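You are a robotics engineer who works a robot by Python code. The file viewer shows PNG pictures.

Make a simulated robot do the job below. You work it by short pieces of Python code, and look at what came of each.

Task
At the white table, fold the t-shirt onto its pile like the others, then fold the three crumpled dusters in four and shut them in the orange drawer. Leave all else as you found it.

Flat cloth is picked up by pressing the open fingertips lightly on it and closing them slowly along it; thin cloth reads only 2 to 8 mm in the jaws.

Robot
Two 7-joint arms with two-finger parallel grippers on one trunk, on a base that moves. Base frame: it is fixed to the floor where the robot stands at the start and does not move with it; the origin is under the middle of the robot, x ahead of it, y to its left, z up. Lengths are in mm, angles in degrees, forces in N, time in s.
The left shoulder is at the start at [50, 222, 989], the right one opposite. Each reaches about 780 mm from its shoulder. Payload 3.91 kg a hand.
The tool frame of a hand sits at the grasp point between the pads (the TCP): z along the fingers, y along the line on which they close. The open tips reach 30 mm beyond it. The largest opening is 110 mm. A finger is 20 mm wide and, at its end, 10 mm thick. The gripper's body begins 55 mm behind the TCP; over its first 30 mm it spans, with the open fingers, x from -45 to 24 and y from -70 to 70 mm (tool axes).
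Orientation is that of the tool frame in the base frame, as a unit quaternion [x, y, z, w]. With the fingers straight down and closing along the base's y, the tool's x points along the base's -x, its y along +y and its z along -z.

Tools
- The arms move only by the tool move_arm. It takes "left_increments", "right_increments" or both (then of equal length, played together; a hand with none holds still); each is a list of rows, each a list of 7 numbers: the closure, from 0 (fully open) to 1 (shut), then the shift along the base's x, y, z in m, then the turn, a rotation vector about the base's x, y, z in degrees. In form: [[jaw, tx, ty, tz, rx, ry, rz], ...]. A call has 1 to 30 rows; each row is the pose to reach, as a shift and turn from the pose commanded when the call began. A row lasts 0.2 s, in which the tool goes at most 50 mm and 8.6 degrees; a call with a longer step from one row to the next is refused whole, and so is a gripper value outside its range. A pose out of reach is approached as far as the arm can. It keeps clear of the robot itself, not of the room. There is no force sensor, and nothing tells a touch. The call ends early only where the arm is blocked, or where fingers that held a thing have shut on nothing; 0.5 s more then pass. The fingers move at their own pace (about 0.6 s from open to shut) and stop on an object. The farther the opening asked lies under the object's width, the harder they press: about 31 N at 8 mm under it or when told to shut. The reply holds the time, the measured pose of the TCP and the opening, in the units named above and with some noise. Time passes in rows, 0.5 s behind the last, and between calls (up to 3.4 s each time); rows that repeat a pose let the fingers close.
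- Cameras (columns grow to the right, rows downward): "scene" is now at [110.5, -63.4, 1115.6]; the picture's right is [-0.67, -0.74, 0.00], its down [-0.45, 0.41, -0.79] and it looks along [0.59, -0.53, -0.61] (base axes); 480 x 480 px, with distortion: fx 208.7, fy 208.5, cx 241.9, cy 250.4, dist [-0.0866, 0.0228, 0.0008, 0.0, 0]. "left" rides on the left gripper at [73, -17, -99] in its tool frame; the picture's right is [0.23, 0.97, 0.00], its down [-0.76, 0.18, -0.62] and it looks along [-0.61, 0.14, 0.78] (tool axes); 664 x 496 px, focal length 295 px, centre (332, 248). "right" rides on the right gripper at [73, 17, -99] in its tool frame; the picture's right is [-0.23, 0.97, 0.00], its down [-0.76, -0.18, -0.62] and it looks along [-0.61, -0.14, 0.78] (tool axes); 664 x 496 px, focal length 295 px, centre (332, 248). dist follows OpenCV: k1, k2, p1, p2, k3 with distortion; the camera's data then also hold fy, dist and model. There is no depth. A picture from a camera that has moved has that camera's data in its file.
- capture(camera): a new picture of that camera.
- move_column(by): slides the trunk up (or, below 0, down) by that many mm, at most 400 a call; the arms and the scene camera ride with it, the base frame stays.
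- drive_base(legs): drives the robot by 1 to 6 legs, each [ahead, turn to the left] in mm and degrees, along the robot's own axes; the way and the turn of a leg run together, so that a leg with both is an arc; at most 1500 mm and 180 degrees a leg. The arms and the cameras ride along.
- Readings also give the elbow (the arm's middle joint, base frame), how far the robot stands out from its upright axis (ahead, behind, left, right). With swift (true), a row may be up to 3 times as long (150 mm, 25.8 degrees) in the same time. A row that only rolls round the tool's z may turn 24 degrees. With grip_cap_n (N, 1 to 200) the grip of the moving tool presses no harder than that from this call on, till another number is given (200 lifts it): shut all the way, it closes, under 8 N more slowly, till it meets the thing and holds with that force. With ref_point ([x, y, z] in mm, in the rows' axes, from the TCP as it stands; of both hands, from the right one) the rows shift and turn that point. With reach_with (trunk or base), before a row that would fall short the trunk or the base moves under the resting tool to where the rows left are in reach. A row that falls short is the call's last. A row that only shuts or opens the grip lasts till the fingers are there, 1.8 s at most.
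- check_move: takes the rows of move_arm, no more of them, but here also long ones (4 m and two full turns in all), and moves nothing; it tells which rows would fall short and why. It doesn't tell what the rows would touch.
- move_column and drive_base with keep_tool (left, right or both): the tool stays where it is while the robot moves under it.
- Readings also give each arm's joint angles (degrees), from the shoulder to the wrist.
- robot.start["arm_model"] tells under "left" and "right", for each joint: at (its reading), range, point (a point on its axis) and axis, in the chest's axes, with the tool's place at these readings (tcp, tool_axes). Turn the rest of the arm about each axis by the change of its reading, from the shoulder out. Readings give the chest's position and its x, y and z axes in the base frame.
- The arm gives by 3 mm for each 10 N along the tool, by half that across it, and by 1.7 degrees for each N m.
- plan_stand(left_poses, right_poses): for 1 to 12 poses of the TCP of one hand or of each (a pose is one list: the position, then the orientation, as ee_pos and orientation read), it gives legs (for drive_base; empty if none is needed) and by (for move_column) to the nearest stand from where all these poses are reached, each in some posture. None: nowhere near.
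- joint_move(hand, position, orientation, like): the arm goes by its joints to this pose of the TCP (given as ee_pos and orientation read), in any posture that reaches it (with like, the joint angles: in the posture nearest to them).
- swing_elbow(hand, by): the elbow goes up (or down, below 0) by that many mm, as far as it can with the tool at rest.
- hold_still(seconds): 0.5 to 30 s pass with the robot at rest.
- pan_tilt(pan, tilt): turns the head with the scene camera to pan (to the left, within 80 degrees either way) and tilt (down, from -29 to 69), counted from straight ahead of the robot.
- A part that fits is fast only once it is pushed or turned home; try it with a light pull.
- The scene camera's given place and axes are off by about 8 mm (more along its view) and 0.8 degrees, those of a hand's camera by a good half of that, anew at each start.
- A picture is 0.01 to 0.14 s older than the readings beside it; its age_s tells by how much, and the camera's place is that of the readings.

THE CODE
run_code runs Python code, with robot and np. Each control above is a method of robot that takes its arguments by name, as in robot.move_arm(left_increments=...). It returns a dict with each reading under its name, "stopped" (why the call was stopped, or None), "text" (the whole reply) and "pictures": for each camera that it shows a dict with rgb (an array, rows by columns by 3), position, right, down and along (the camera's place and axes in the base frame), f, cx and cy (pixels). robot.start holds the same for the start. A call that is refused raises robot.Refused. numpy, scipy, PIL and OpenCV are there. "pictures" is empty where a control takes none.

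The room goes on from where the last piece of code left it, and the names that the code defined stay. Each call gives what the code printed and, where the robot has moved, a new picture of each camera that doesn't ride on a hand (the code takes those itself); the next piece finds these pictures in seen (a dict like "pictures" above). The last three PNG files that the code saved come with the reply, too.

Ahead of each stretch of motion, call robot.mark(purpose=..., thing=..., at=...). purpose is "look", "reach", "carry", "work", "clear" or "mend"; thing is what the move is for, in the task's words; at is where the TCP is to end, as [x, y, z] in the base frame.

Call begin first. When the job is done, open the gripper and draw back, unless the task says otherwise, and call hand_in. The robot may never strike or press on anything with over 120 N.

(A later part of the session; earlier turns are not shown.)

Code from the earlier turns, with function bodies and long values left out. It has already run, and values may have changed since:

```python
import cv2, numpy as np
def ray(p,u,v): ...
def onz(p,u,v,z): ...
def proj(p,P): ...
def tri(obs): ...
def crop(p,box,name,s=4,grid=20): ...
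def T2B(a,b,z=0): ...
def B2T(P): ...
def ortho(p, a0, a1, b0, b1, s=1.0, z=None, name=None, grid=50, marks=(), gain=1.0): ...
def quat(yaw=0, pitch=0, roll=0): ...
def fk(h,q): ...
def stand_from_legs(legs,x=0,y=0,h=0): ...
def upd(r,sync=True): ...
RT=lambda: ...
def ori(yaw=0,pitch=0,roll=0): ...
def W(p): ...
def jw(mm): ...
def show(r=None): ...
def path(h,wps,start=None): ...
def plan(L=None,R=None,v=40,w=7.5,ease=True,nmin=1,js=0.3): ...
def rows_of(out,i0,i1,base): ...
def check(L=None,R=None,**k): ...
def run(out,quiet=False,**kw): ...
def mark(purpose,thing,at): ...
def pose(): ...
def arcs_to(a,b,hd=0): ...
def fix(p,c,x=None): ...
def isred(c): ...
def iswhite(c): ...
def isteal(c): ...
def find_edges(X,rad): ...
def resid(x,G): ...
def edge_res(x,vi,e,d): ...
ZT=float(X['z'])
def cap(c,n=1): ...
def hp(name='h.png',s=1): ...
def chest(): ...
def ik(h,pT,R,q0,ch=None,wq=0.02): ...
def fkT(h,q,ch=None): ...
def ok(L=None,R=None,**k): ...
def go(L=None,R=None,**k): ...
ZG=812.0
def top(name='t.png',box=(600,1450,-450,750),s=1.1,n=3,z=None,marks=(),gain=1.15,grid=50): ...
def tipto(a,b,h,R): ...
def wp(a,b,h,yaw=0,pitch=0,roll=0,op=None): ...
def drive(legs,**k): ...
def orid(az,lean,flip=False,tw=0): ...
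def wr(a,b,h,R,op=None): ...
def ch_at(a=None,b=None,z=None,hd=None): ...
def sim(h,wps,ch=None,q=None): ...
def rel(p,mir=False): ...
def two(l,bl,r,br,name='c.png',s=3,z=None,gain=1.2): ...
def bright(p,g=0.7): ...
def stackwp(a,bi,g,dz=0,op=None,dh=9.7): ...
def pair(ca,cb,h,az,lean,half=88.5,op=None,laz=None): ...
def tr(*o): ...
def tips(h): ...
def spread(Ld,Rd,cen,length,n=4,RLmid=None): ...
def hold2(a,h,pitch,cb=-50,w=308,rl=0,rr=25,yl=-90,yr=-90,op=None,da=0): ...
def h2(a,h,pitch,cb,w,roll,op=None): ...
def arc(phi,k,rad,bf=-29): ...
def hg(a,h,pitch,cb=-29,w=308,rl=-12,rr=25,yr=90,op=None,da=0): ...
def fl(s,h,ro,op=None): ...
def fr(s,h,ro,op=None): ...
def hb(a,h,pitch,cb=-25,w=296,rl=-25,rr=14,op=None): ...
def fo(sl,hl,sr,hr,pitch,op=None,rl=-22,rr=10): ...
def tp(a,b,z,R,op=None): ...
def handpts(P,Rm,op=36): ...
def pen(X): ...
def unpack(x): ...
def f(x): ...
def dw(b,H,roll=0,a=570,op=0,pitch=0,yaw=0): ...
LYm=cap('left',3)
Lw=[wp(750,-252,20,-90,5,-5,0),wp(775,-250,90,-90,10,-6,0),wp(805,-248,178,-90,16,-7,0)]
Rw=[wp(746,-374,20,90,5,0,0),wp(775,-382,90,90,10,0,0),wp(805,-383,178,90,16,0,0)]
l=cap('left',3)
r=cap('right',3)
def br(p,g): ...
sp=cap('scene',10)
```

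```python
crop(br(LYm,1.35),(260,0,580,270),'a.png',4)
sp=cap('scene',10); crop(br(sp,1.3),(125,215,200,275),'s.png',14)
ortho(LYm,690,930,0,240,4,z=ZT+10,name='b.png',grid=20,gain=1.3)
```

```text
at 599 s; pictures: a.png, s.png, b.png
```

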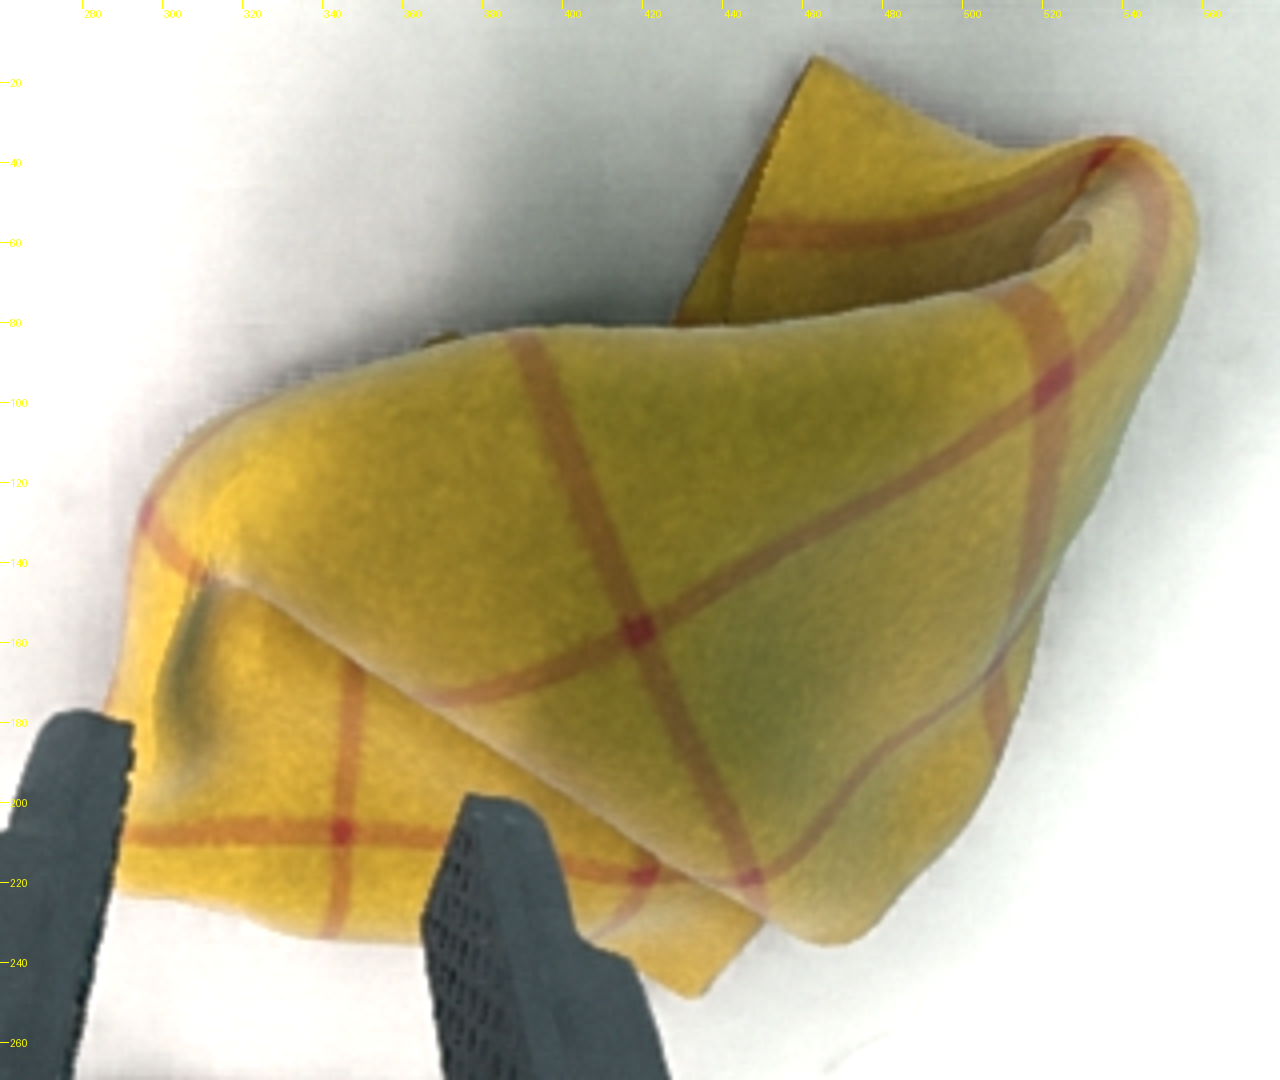

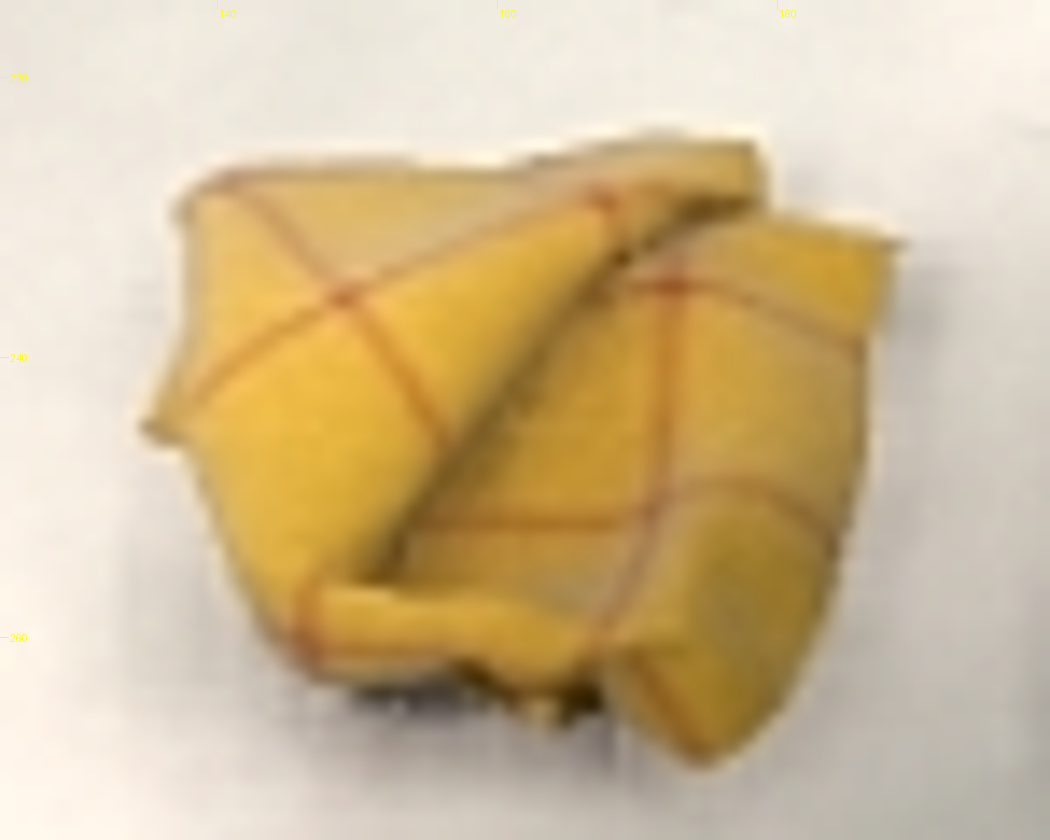

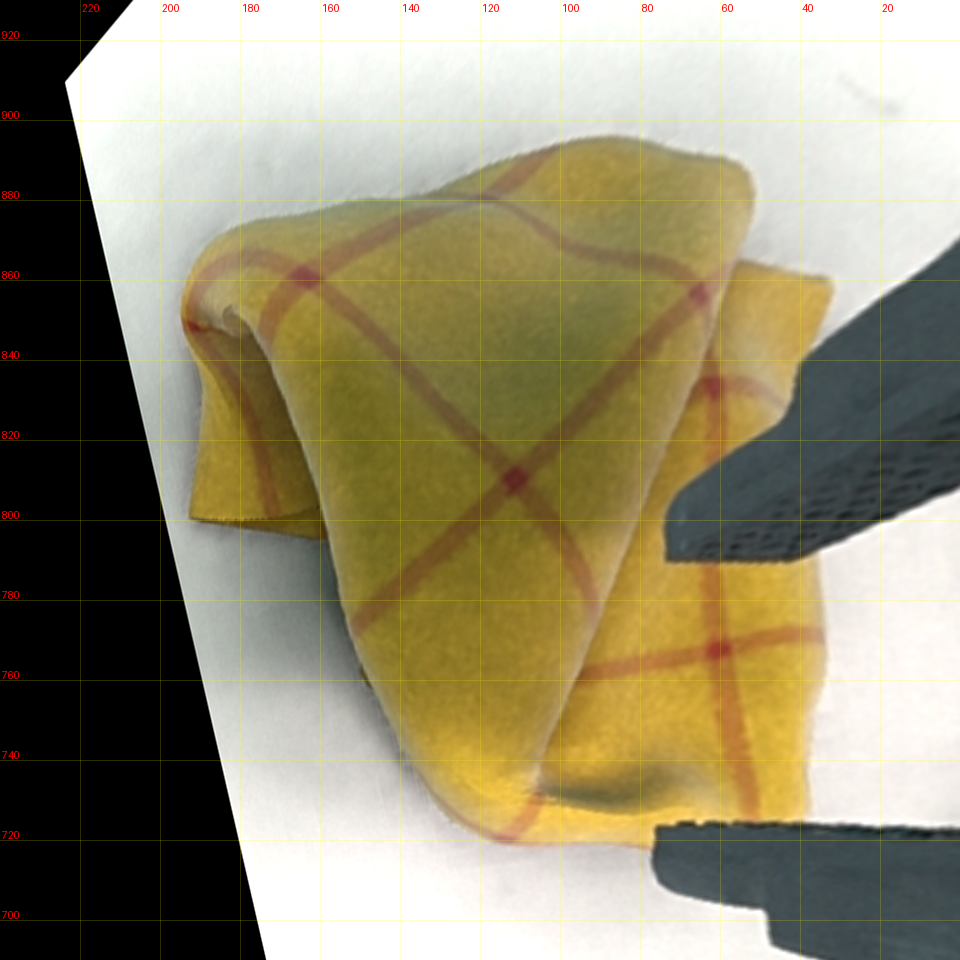

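```python
mark('mend','green duster',[730,-248,ZG+12])
pts=[(885,186,36),(858,152,34),(825,115,30),(785,75,26),(752,38,22),(732,12,18)]
Lw=[wp(a,-250,h,-90,p,-9,0) for a,h,p in pts]; Rw=[wp(a,-382,h,90,p,0,0) for a,h,p in pts]
go(Lw,Rw,v=[28,20,20,20,20,14],quiet=True)
mark('clear','green duster',[715,-50,ZG+45])
Lw=[wp(724,-250,16,-90,16,-9,30),wp(722,-245,45,-90,10,-7,45),wp(728,-150,65,-90,6,-2,52),wp(730,-52,45,-90,3,0,52)]
Rw=[wp(724,-382,16,90,16,0,30),wp(722,-380,45,90,10,0,45),wp(728,-285,65,90,6,0,52),wp(730,-178,45,90,3,0,52)]
go(Lw,Rw,v=[10,18,36,32],js=0.15)
l,r=hp()
sp=top(box=(640,980,-500,300),s=1.6,n=4)
```

```text
left T [728.7 -51.2 857.8] err [0.3 0.8 0.8] z [ 0.05 -0.   -1.  ] y [ 1.   -0.    0.05] w 52.6 q [87, 24, -96, 83, 86, -81, -30] elb [ 560.  186. 1087.]
right T [ 728.8 -178.2  856.7] err [ 0.3 -0.2 -0.3] z [ 0.06 -0.   -1.  ] y [-1.    0.   -0.06] w 53.0 q [74, 15, -77, 78, 70, -94, -30] elb [ 557. -416. 1027.]
chest [ 227.2 -134.1 1104.3] hd -0.4 t 605.7 stopped None
at 606 s; pictures: scene, h.png, t.png
```

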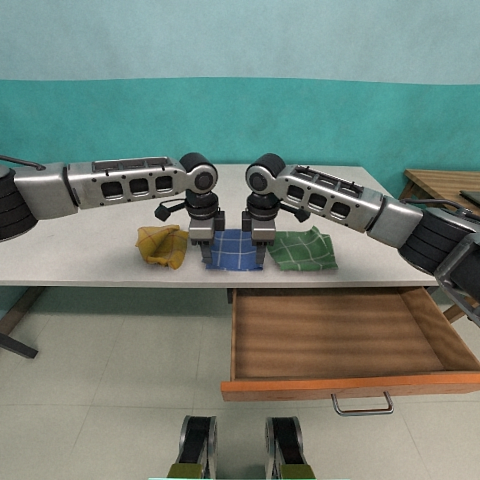

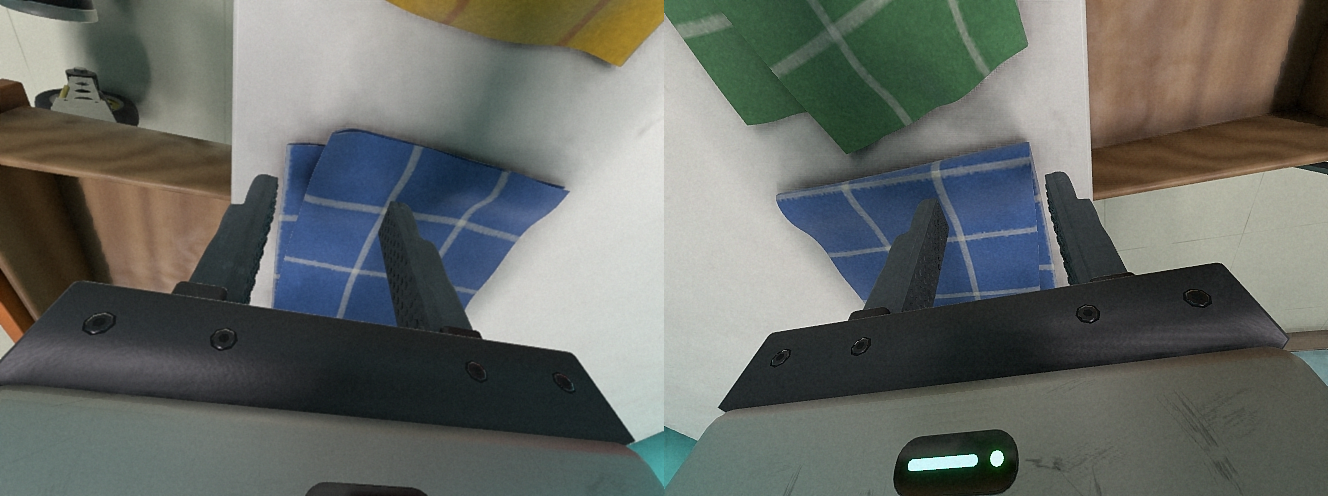

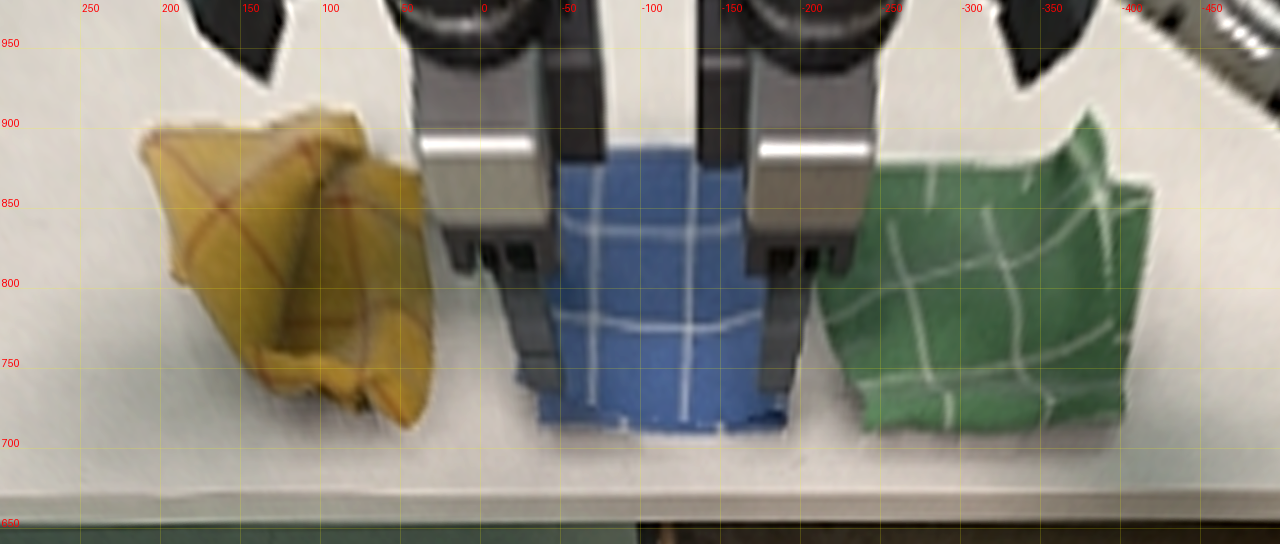

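```python
l=cap('left',3); r=cap('right',3); RGm=r
two(l,(680,820,-130,10),r,(680,820,-230,-90),s=5,z=ZT+5,gain=1.5)
crop(br(l,1.5),(260,110,460,300),'a.png',5); crop(br(r,1.5),(240,120,420,300),'b.png',5)
```

```text
at 606 s; pictures: c.png, a.png, b.png
```

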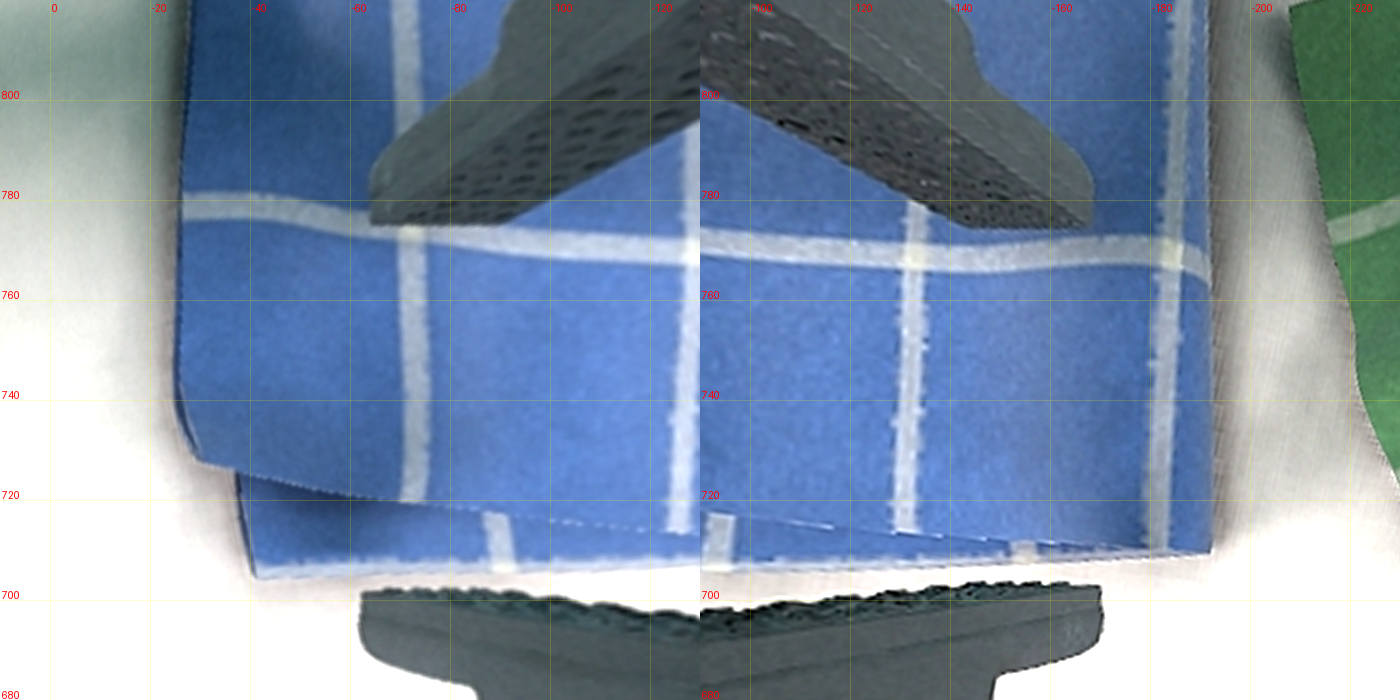

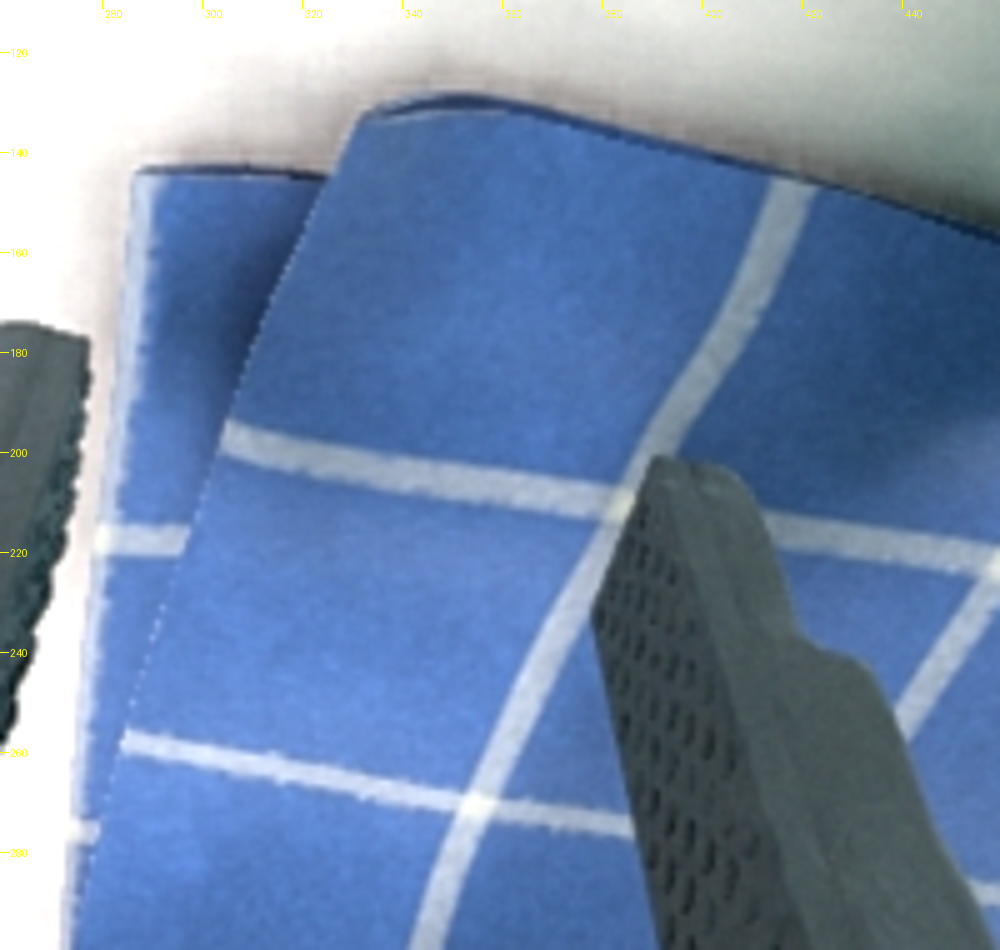

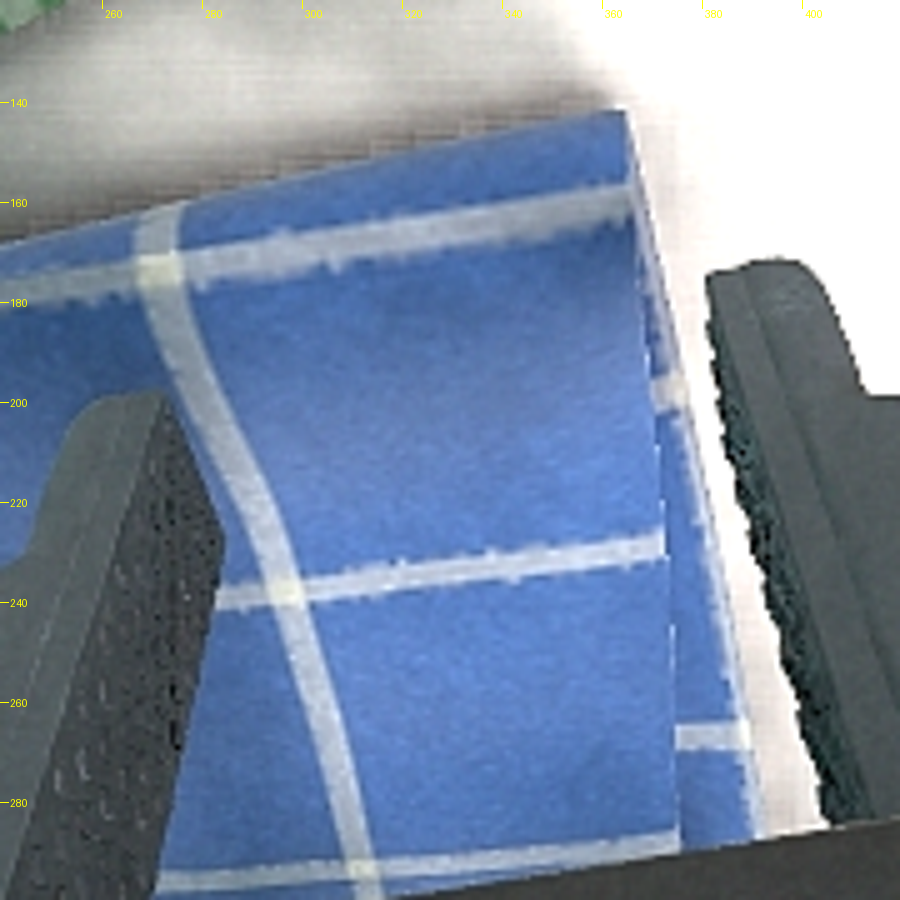

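```python
mark('reach','blue duster',[727,-54,ZG-4])
go([wp(727.5,-54,18,-90,2.7,0,55),wp(727.5,-54,-4,-90,2.7,0,55)],[wp(727,-176,20,90,3,0,48),wp(727,-176,-4,90,3,0,48)],v=[20,10],ease=False)
mark('work','blue duster',[751,-54,ZG-3])
go([wp(737.5,-54,-4,-90,4,0,35),wp(745,-54,-3.8,-90,6,0,20),wp(751,-54,-3,-90,7,0,8),wp(751,-54,-2,-90,7,0,0)],
   [wp(735,-176,-4,90,4.2,0,32),wp(741,-176,-3.8,90,6,0,20),wp(747,-176,-3,90,7,0,8),wp(747,-176,-2,90,7,0,0)],js=0.05,ease=False)
l=cap('left',3); r=cap('right',3)
crop(br(l,1.5),(240,90,520,330),'a.png',4); crop(br(r,1.5),(140,90,420,330),'b.png',4)
```

```text
left T [726.1 -54.2 812.4] err [ 0.  -0.2  4.4] z [ 0.06 -0.   -1.  ] y [ 1.   -0.    0.06] w 55.4 q [82, 22, -98, 81, 82, -76, -29] elb [ 560.  181. 1063.]
right T [ 725.8 -175.9  813. ] err [0.4 0.1 5. ] z [ 0.06 -0.   -1.  ] y [-1.    0.   -0.06] w 48.0 q [70, 14, -80, 76, 67, -88, -30] elb [ 552. -414. 1009.]
chest [ 226.  -134.  1104.9] hd -0.4 t 606.9 stopped None
left T [747.  -55.3 813. ] err [-0.4 -1.3  3.2] z [ 0.12  0.   -0.99] y [ 0.99 -0.    0.12] w 4.3 q [82, 21, -98, 78, 79, -74, -30] elb [ 561.  175. 1063.]
right T [ 743.4 -175.3  813.1] err [0.1 0.7 3.3] z [ 0.12  0.   -0.99] y [-0.99 -0.   -0.12] w 7.4 q [71, 14, -80, 74, 65, -86, -32] elb [ 553. -411. 1010.]
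chest [ 226.1 -134.  1104.7] hd -0.4 t 613.9 stopped None
at 614 s; pictures: scene, a.png, b.png
```

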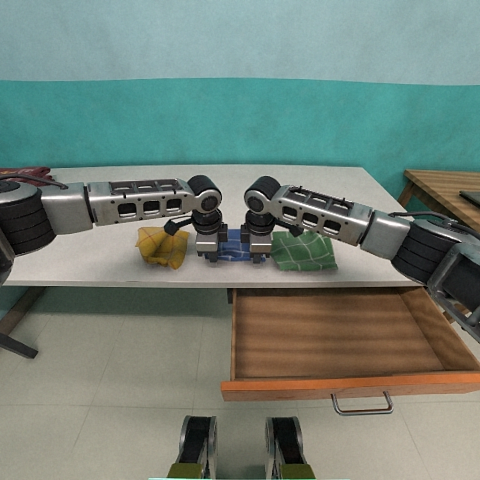

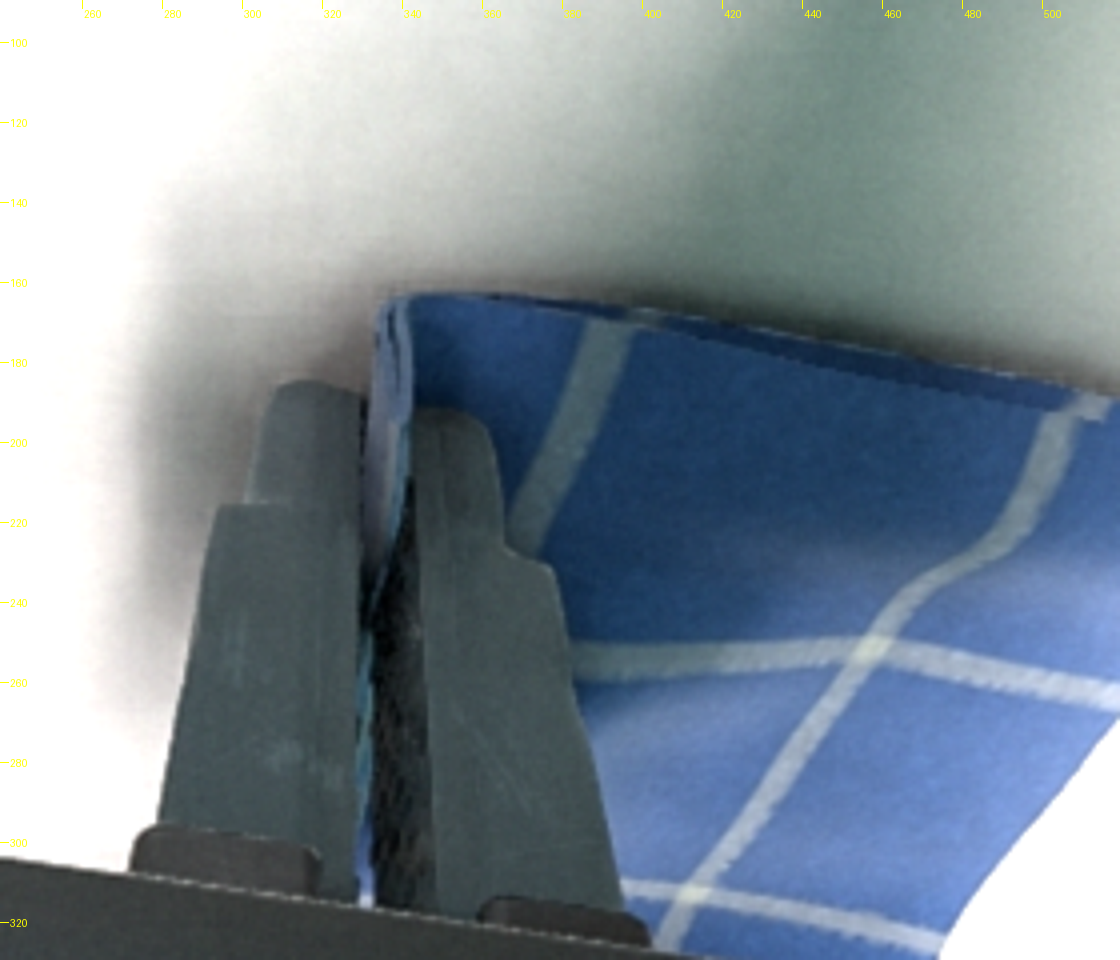

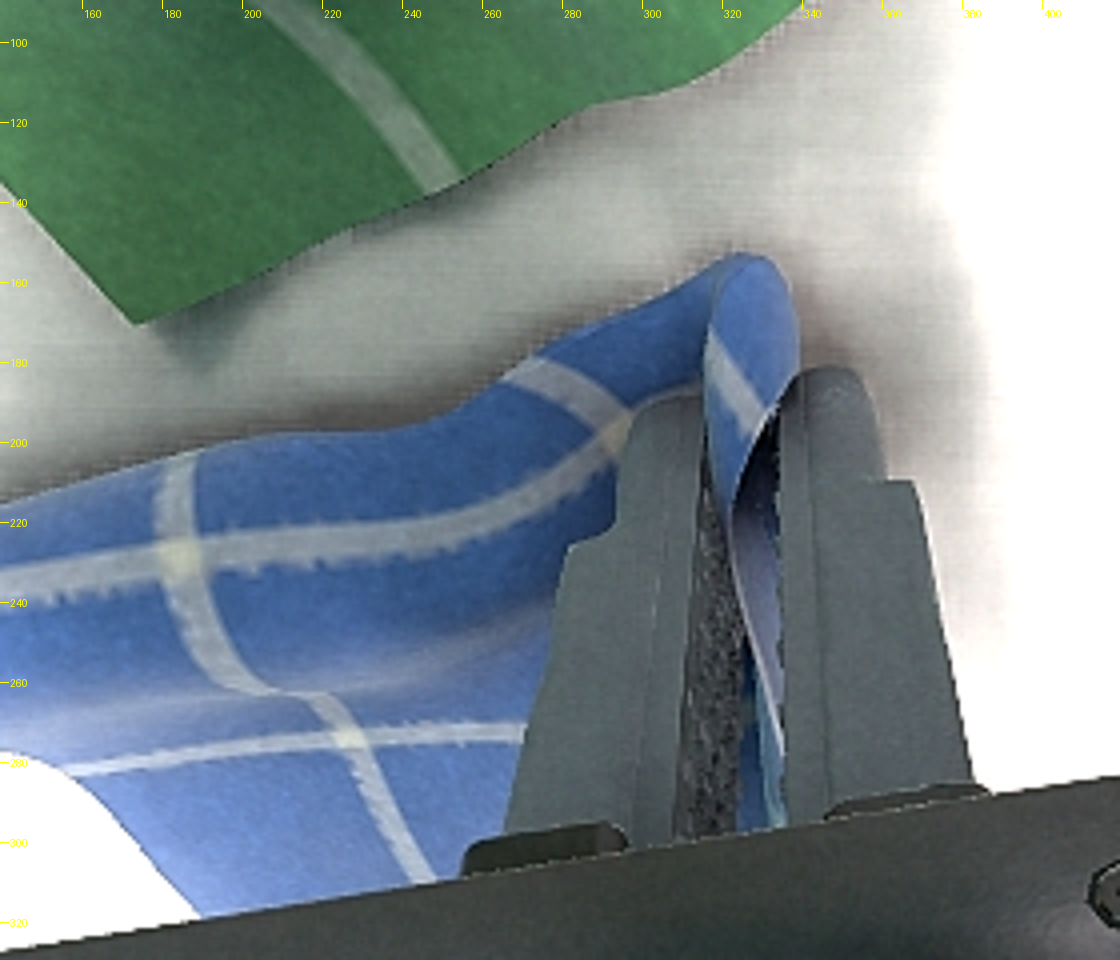

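```python
mark('carry','blue duster',[745,-85,ZG+160])
Lw=[wp(754,-54,18,-90,7,0,0),wp(768,-58,85,-90,5,0,0),wp(745,-85,160,-90,2,0,0)]
Rw=[wp(750,-176,18,90,7,0,0),wp(766,-180,85,90,5,0,0),wp(745,-207,160,90,2,0,0)]
go(Lw,Rw,v=[12,22,24])
l,r=hp()
sp=cap('scene',6); crop(br(sp,1.3),(190,150,330,300),'s.png',7)
```

```text
left T [743.8 -84.8 972.8] err [-0.1  0.2  0.8] z [ 0.04 -0.   -1.  ] y [ 1.   -0.    0.04] w 4.3 q [98, 16, -91, 74, 95, -92, -32] elb [ 568.  149. 1143.]
right T [ 744.4 -207.3  971.9] err [ 0.5 -0.3 -0.1] z [ 0.04  0.   -1.  ] y [-1.    0.   -0.04] w 3.1 q [87, 17, -73, 75, 81, -103, -34] elb [ 564. -429. 1093.]
chest [ 227.4 -134.  1104.6] hd -0.4 t 616.4 stopped None
at 617 s; pictures: scene, h.png, s.png
```

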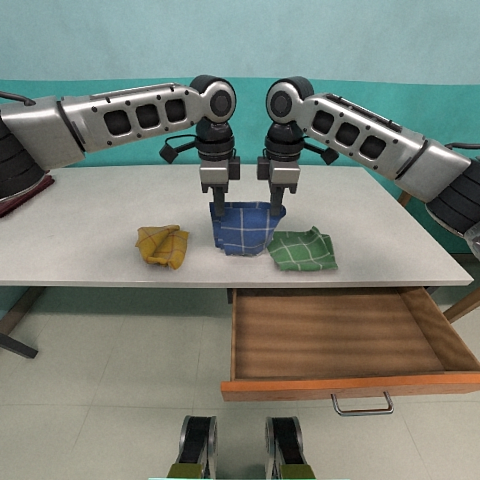

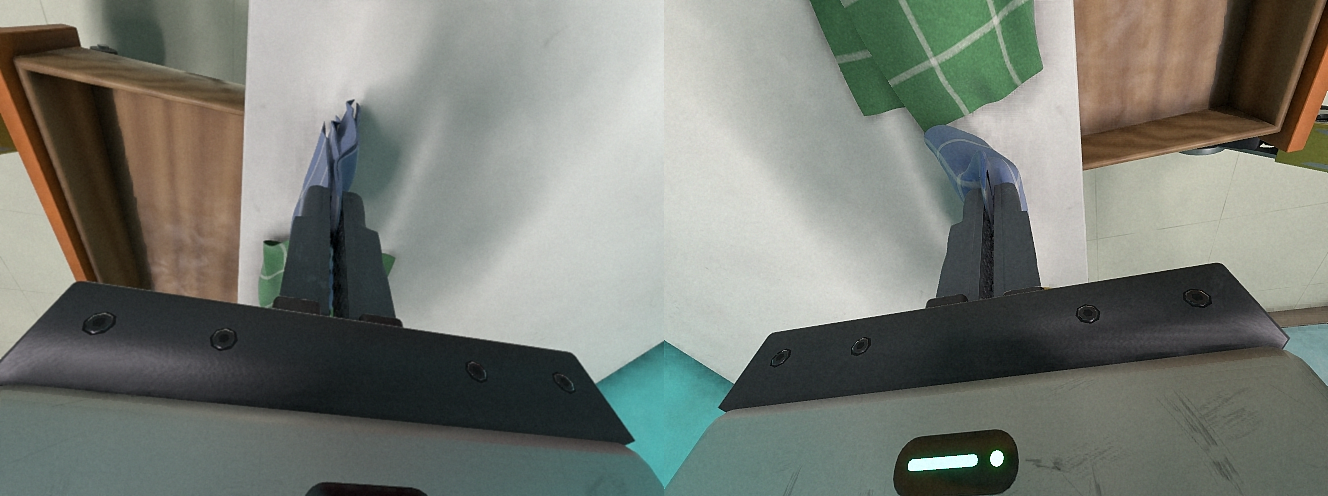

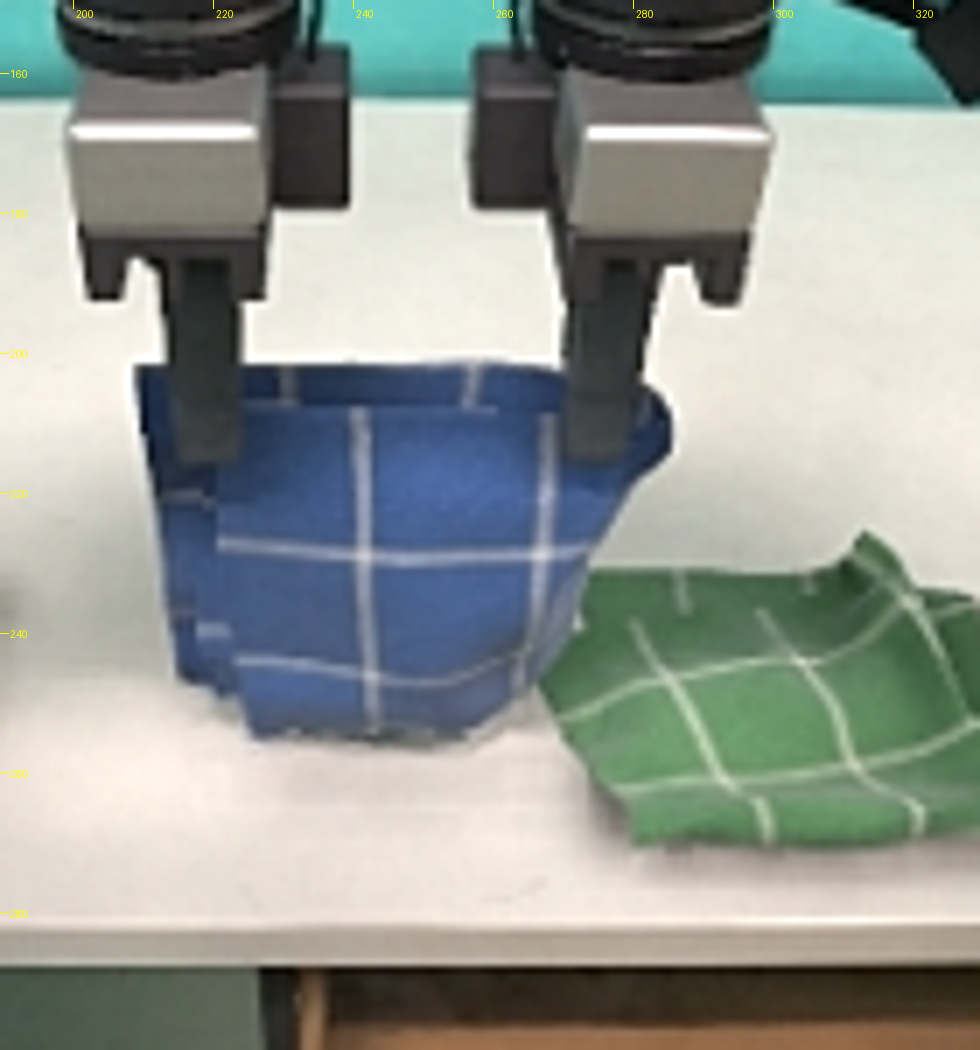

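```python
F0=644-782
pts=[(690,-125,168,0),(660,-240,135,0),(656,-280,F0+195,0),(655,-280,F0+157,0),(630,-280,F0+140,0),(595,-280,F0+112,0),(555,-280,F0+72,-1),(528,-280,F0+44,-3),(515,-280,F0+28,-4)]
Lw=[wp(a,b,h,-90,p,0,0) for a,b,h,p in pts]; Rw=[wp(a,b-122,h,90,p,0,0) for a,b,h,p in pts]
sim('left',Lw[2:]); sim('right',Rw[-2:])
mark('carry','blue duster',[515,-280,702])
go(Lw,Rw,v=[28,30,26,18,18,20,20,18,12])
l,r=hp()
sp=cap('scene',4); crop(br(sp,1.3),(220,260,480,420),'s.png',5)
```

```text
left [ 656. -280.  869.] [ 87 -15 -96  59  90 -84 -15] err 0.0 elb [ 561.   -9. 1088.] wr [ 656. -280. 1059.]
left [ 655. -280.  831.] [ 83 -15 -99  58  88 -81 -16] err 0.0 elb [ 558.  -12. 1068.] wr [ 655. -280. 1021.]
left [ 630. -280.  814.] [  82  -14 -100   64   86  -79  -11] err 0.0 elb [ 559.   -6. 1060.] wr [ 630. -280. 1004.]
left [ 595. -280.  786.] [  79  -13 -103   70   83  -77   -4] err 0.0 elb [ 557.   -2. 1045.] wr [ 595. -280.  976.]
left [ 556. -280.  746.] [  74  -14 -107   74   80  -73    2] err 0.0 elb [ 550.   -4. 1022.] wr [ 559. -280.  936.]
left [ 530. -280.  718.] [  71  -15 -110   74   78  -71    4] err 0.0 elb [ 543.   -8. 1004.] wr [ 539. -280.  908.]
left [ 517. -280.  702.] [  68  -15 -111   73   77  -70    4] err 0.0 elb [538. -10. 994.] wr [ 530. -280.  891.]
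right [ 530. -402.  718.] [ 55  66 -92 119  62 -70 -32] err 0.0 elb [ 390. -620. 1023.] wr [ 539. -402.  908.]
right [ 517. -402.  702.] [ 53  65 -94 118  60 -68 -31] err 0.0 elb [ 388. -619. 1018.] wr [ 530. -402.  891.]
left T [ 516.7 -280.4  702.7] err [-0.4 -0.4  0.8] z [-0.07 -0.   -1.  ] y [ 1.   -0.   -0.07] w 4.3 q [69, -16, -112, 74, 78, -69, 5] elb [539. -11. 998.]
right T [ 517.1 -402.5  701.9] err [ 0.  -0.5 -0. ] z [-0.06  0.   -1.  ] y [-1.    0.    0.06] w 3.1 q [51, 65, -92, 118, 60, -69, -31] elb [ 385. -619. 1015.]
chest [ 227.3 -134.  1104.7] hd -0.4 t 622.6 stopped None
at 623 s; pictures: scene, h.png, s.png
```

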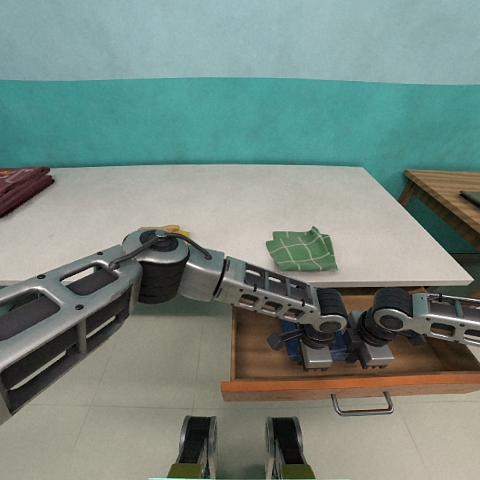

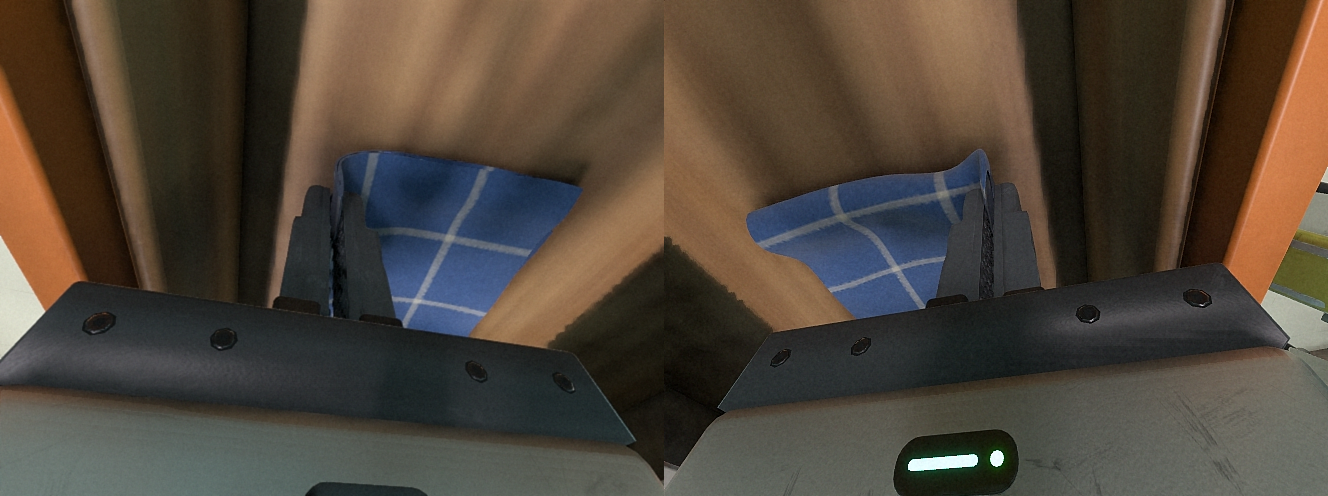

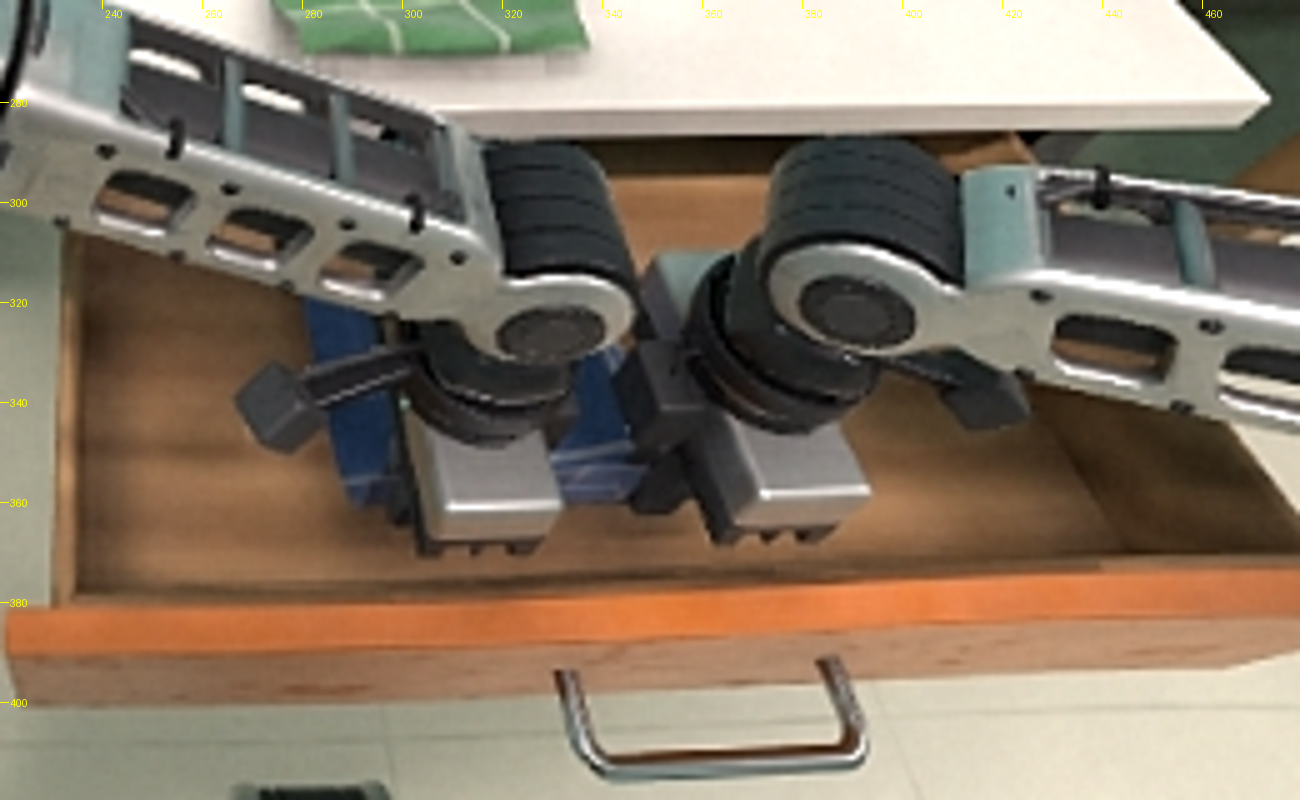

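```python
mark('clear','blue duster',[540,-230,790])
Lw=[wp(504,-280,F0+29,-90,-4,0,26),wp(500,-280,F0+50,-90,-3,0,30),wp(510,-262,F0+95,-90,0,0,36)]
Rw=[wp(504,-402,F0+29,90,-4,0,26),wp(500,-402,F0+50,90,-3,0,30),wp(515,-404,F0+95,90,0,0,50)]
go(Lw,Rw,v=[8,14,24],js=0.15,ease=False)
l=cap('left',3); r=cap('right',3)
two(l,(450,720,-450,-220),r,(450,720,-450,-220),s=3,z=648,gain=1.6)
crop(br(l,1.6),(240,60,560,330),'a.png',3.5); crop(br(r,1.6),(100,60,420,330),'b.png',3.5)
```

```text
left T [ 509.8 -261.9  768.8] err [-0.2  0.1 -0.2] z [-0. -0. -1.] y [ 1.  0. -0.] w 36.3 q [78, -11, -108, 90, 78, -74, 14] elb [ 560.   11. 1040.]
right T [ 514.9 -404.6  768.7] err [-0.1 -0.6 -0.3] z [-0. -0. -1.] y [-1.  0.  0.] w 50.3 q [56, 72, -87, 130, 63, -75, -30] elb [ 364. -635. 1044.]
chest [ 227.2 -134.1 1104.1] hd -0.4 t 624.9 stopped None
at 625 s; pictures: scene, c.png, a.png, b.png
```

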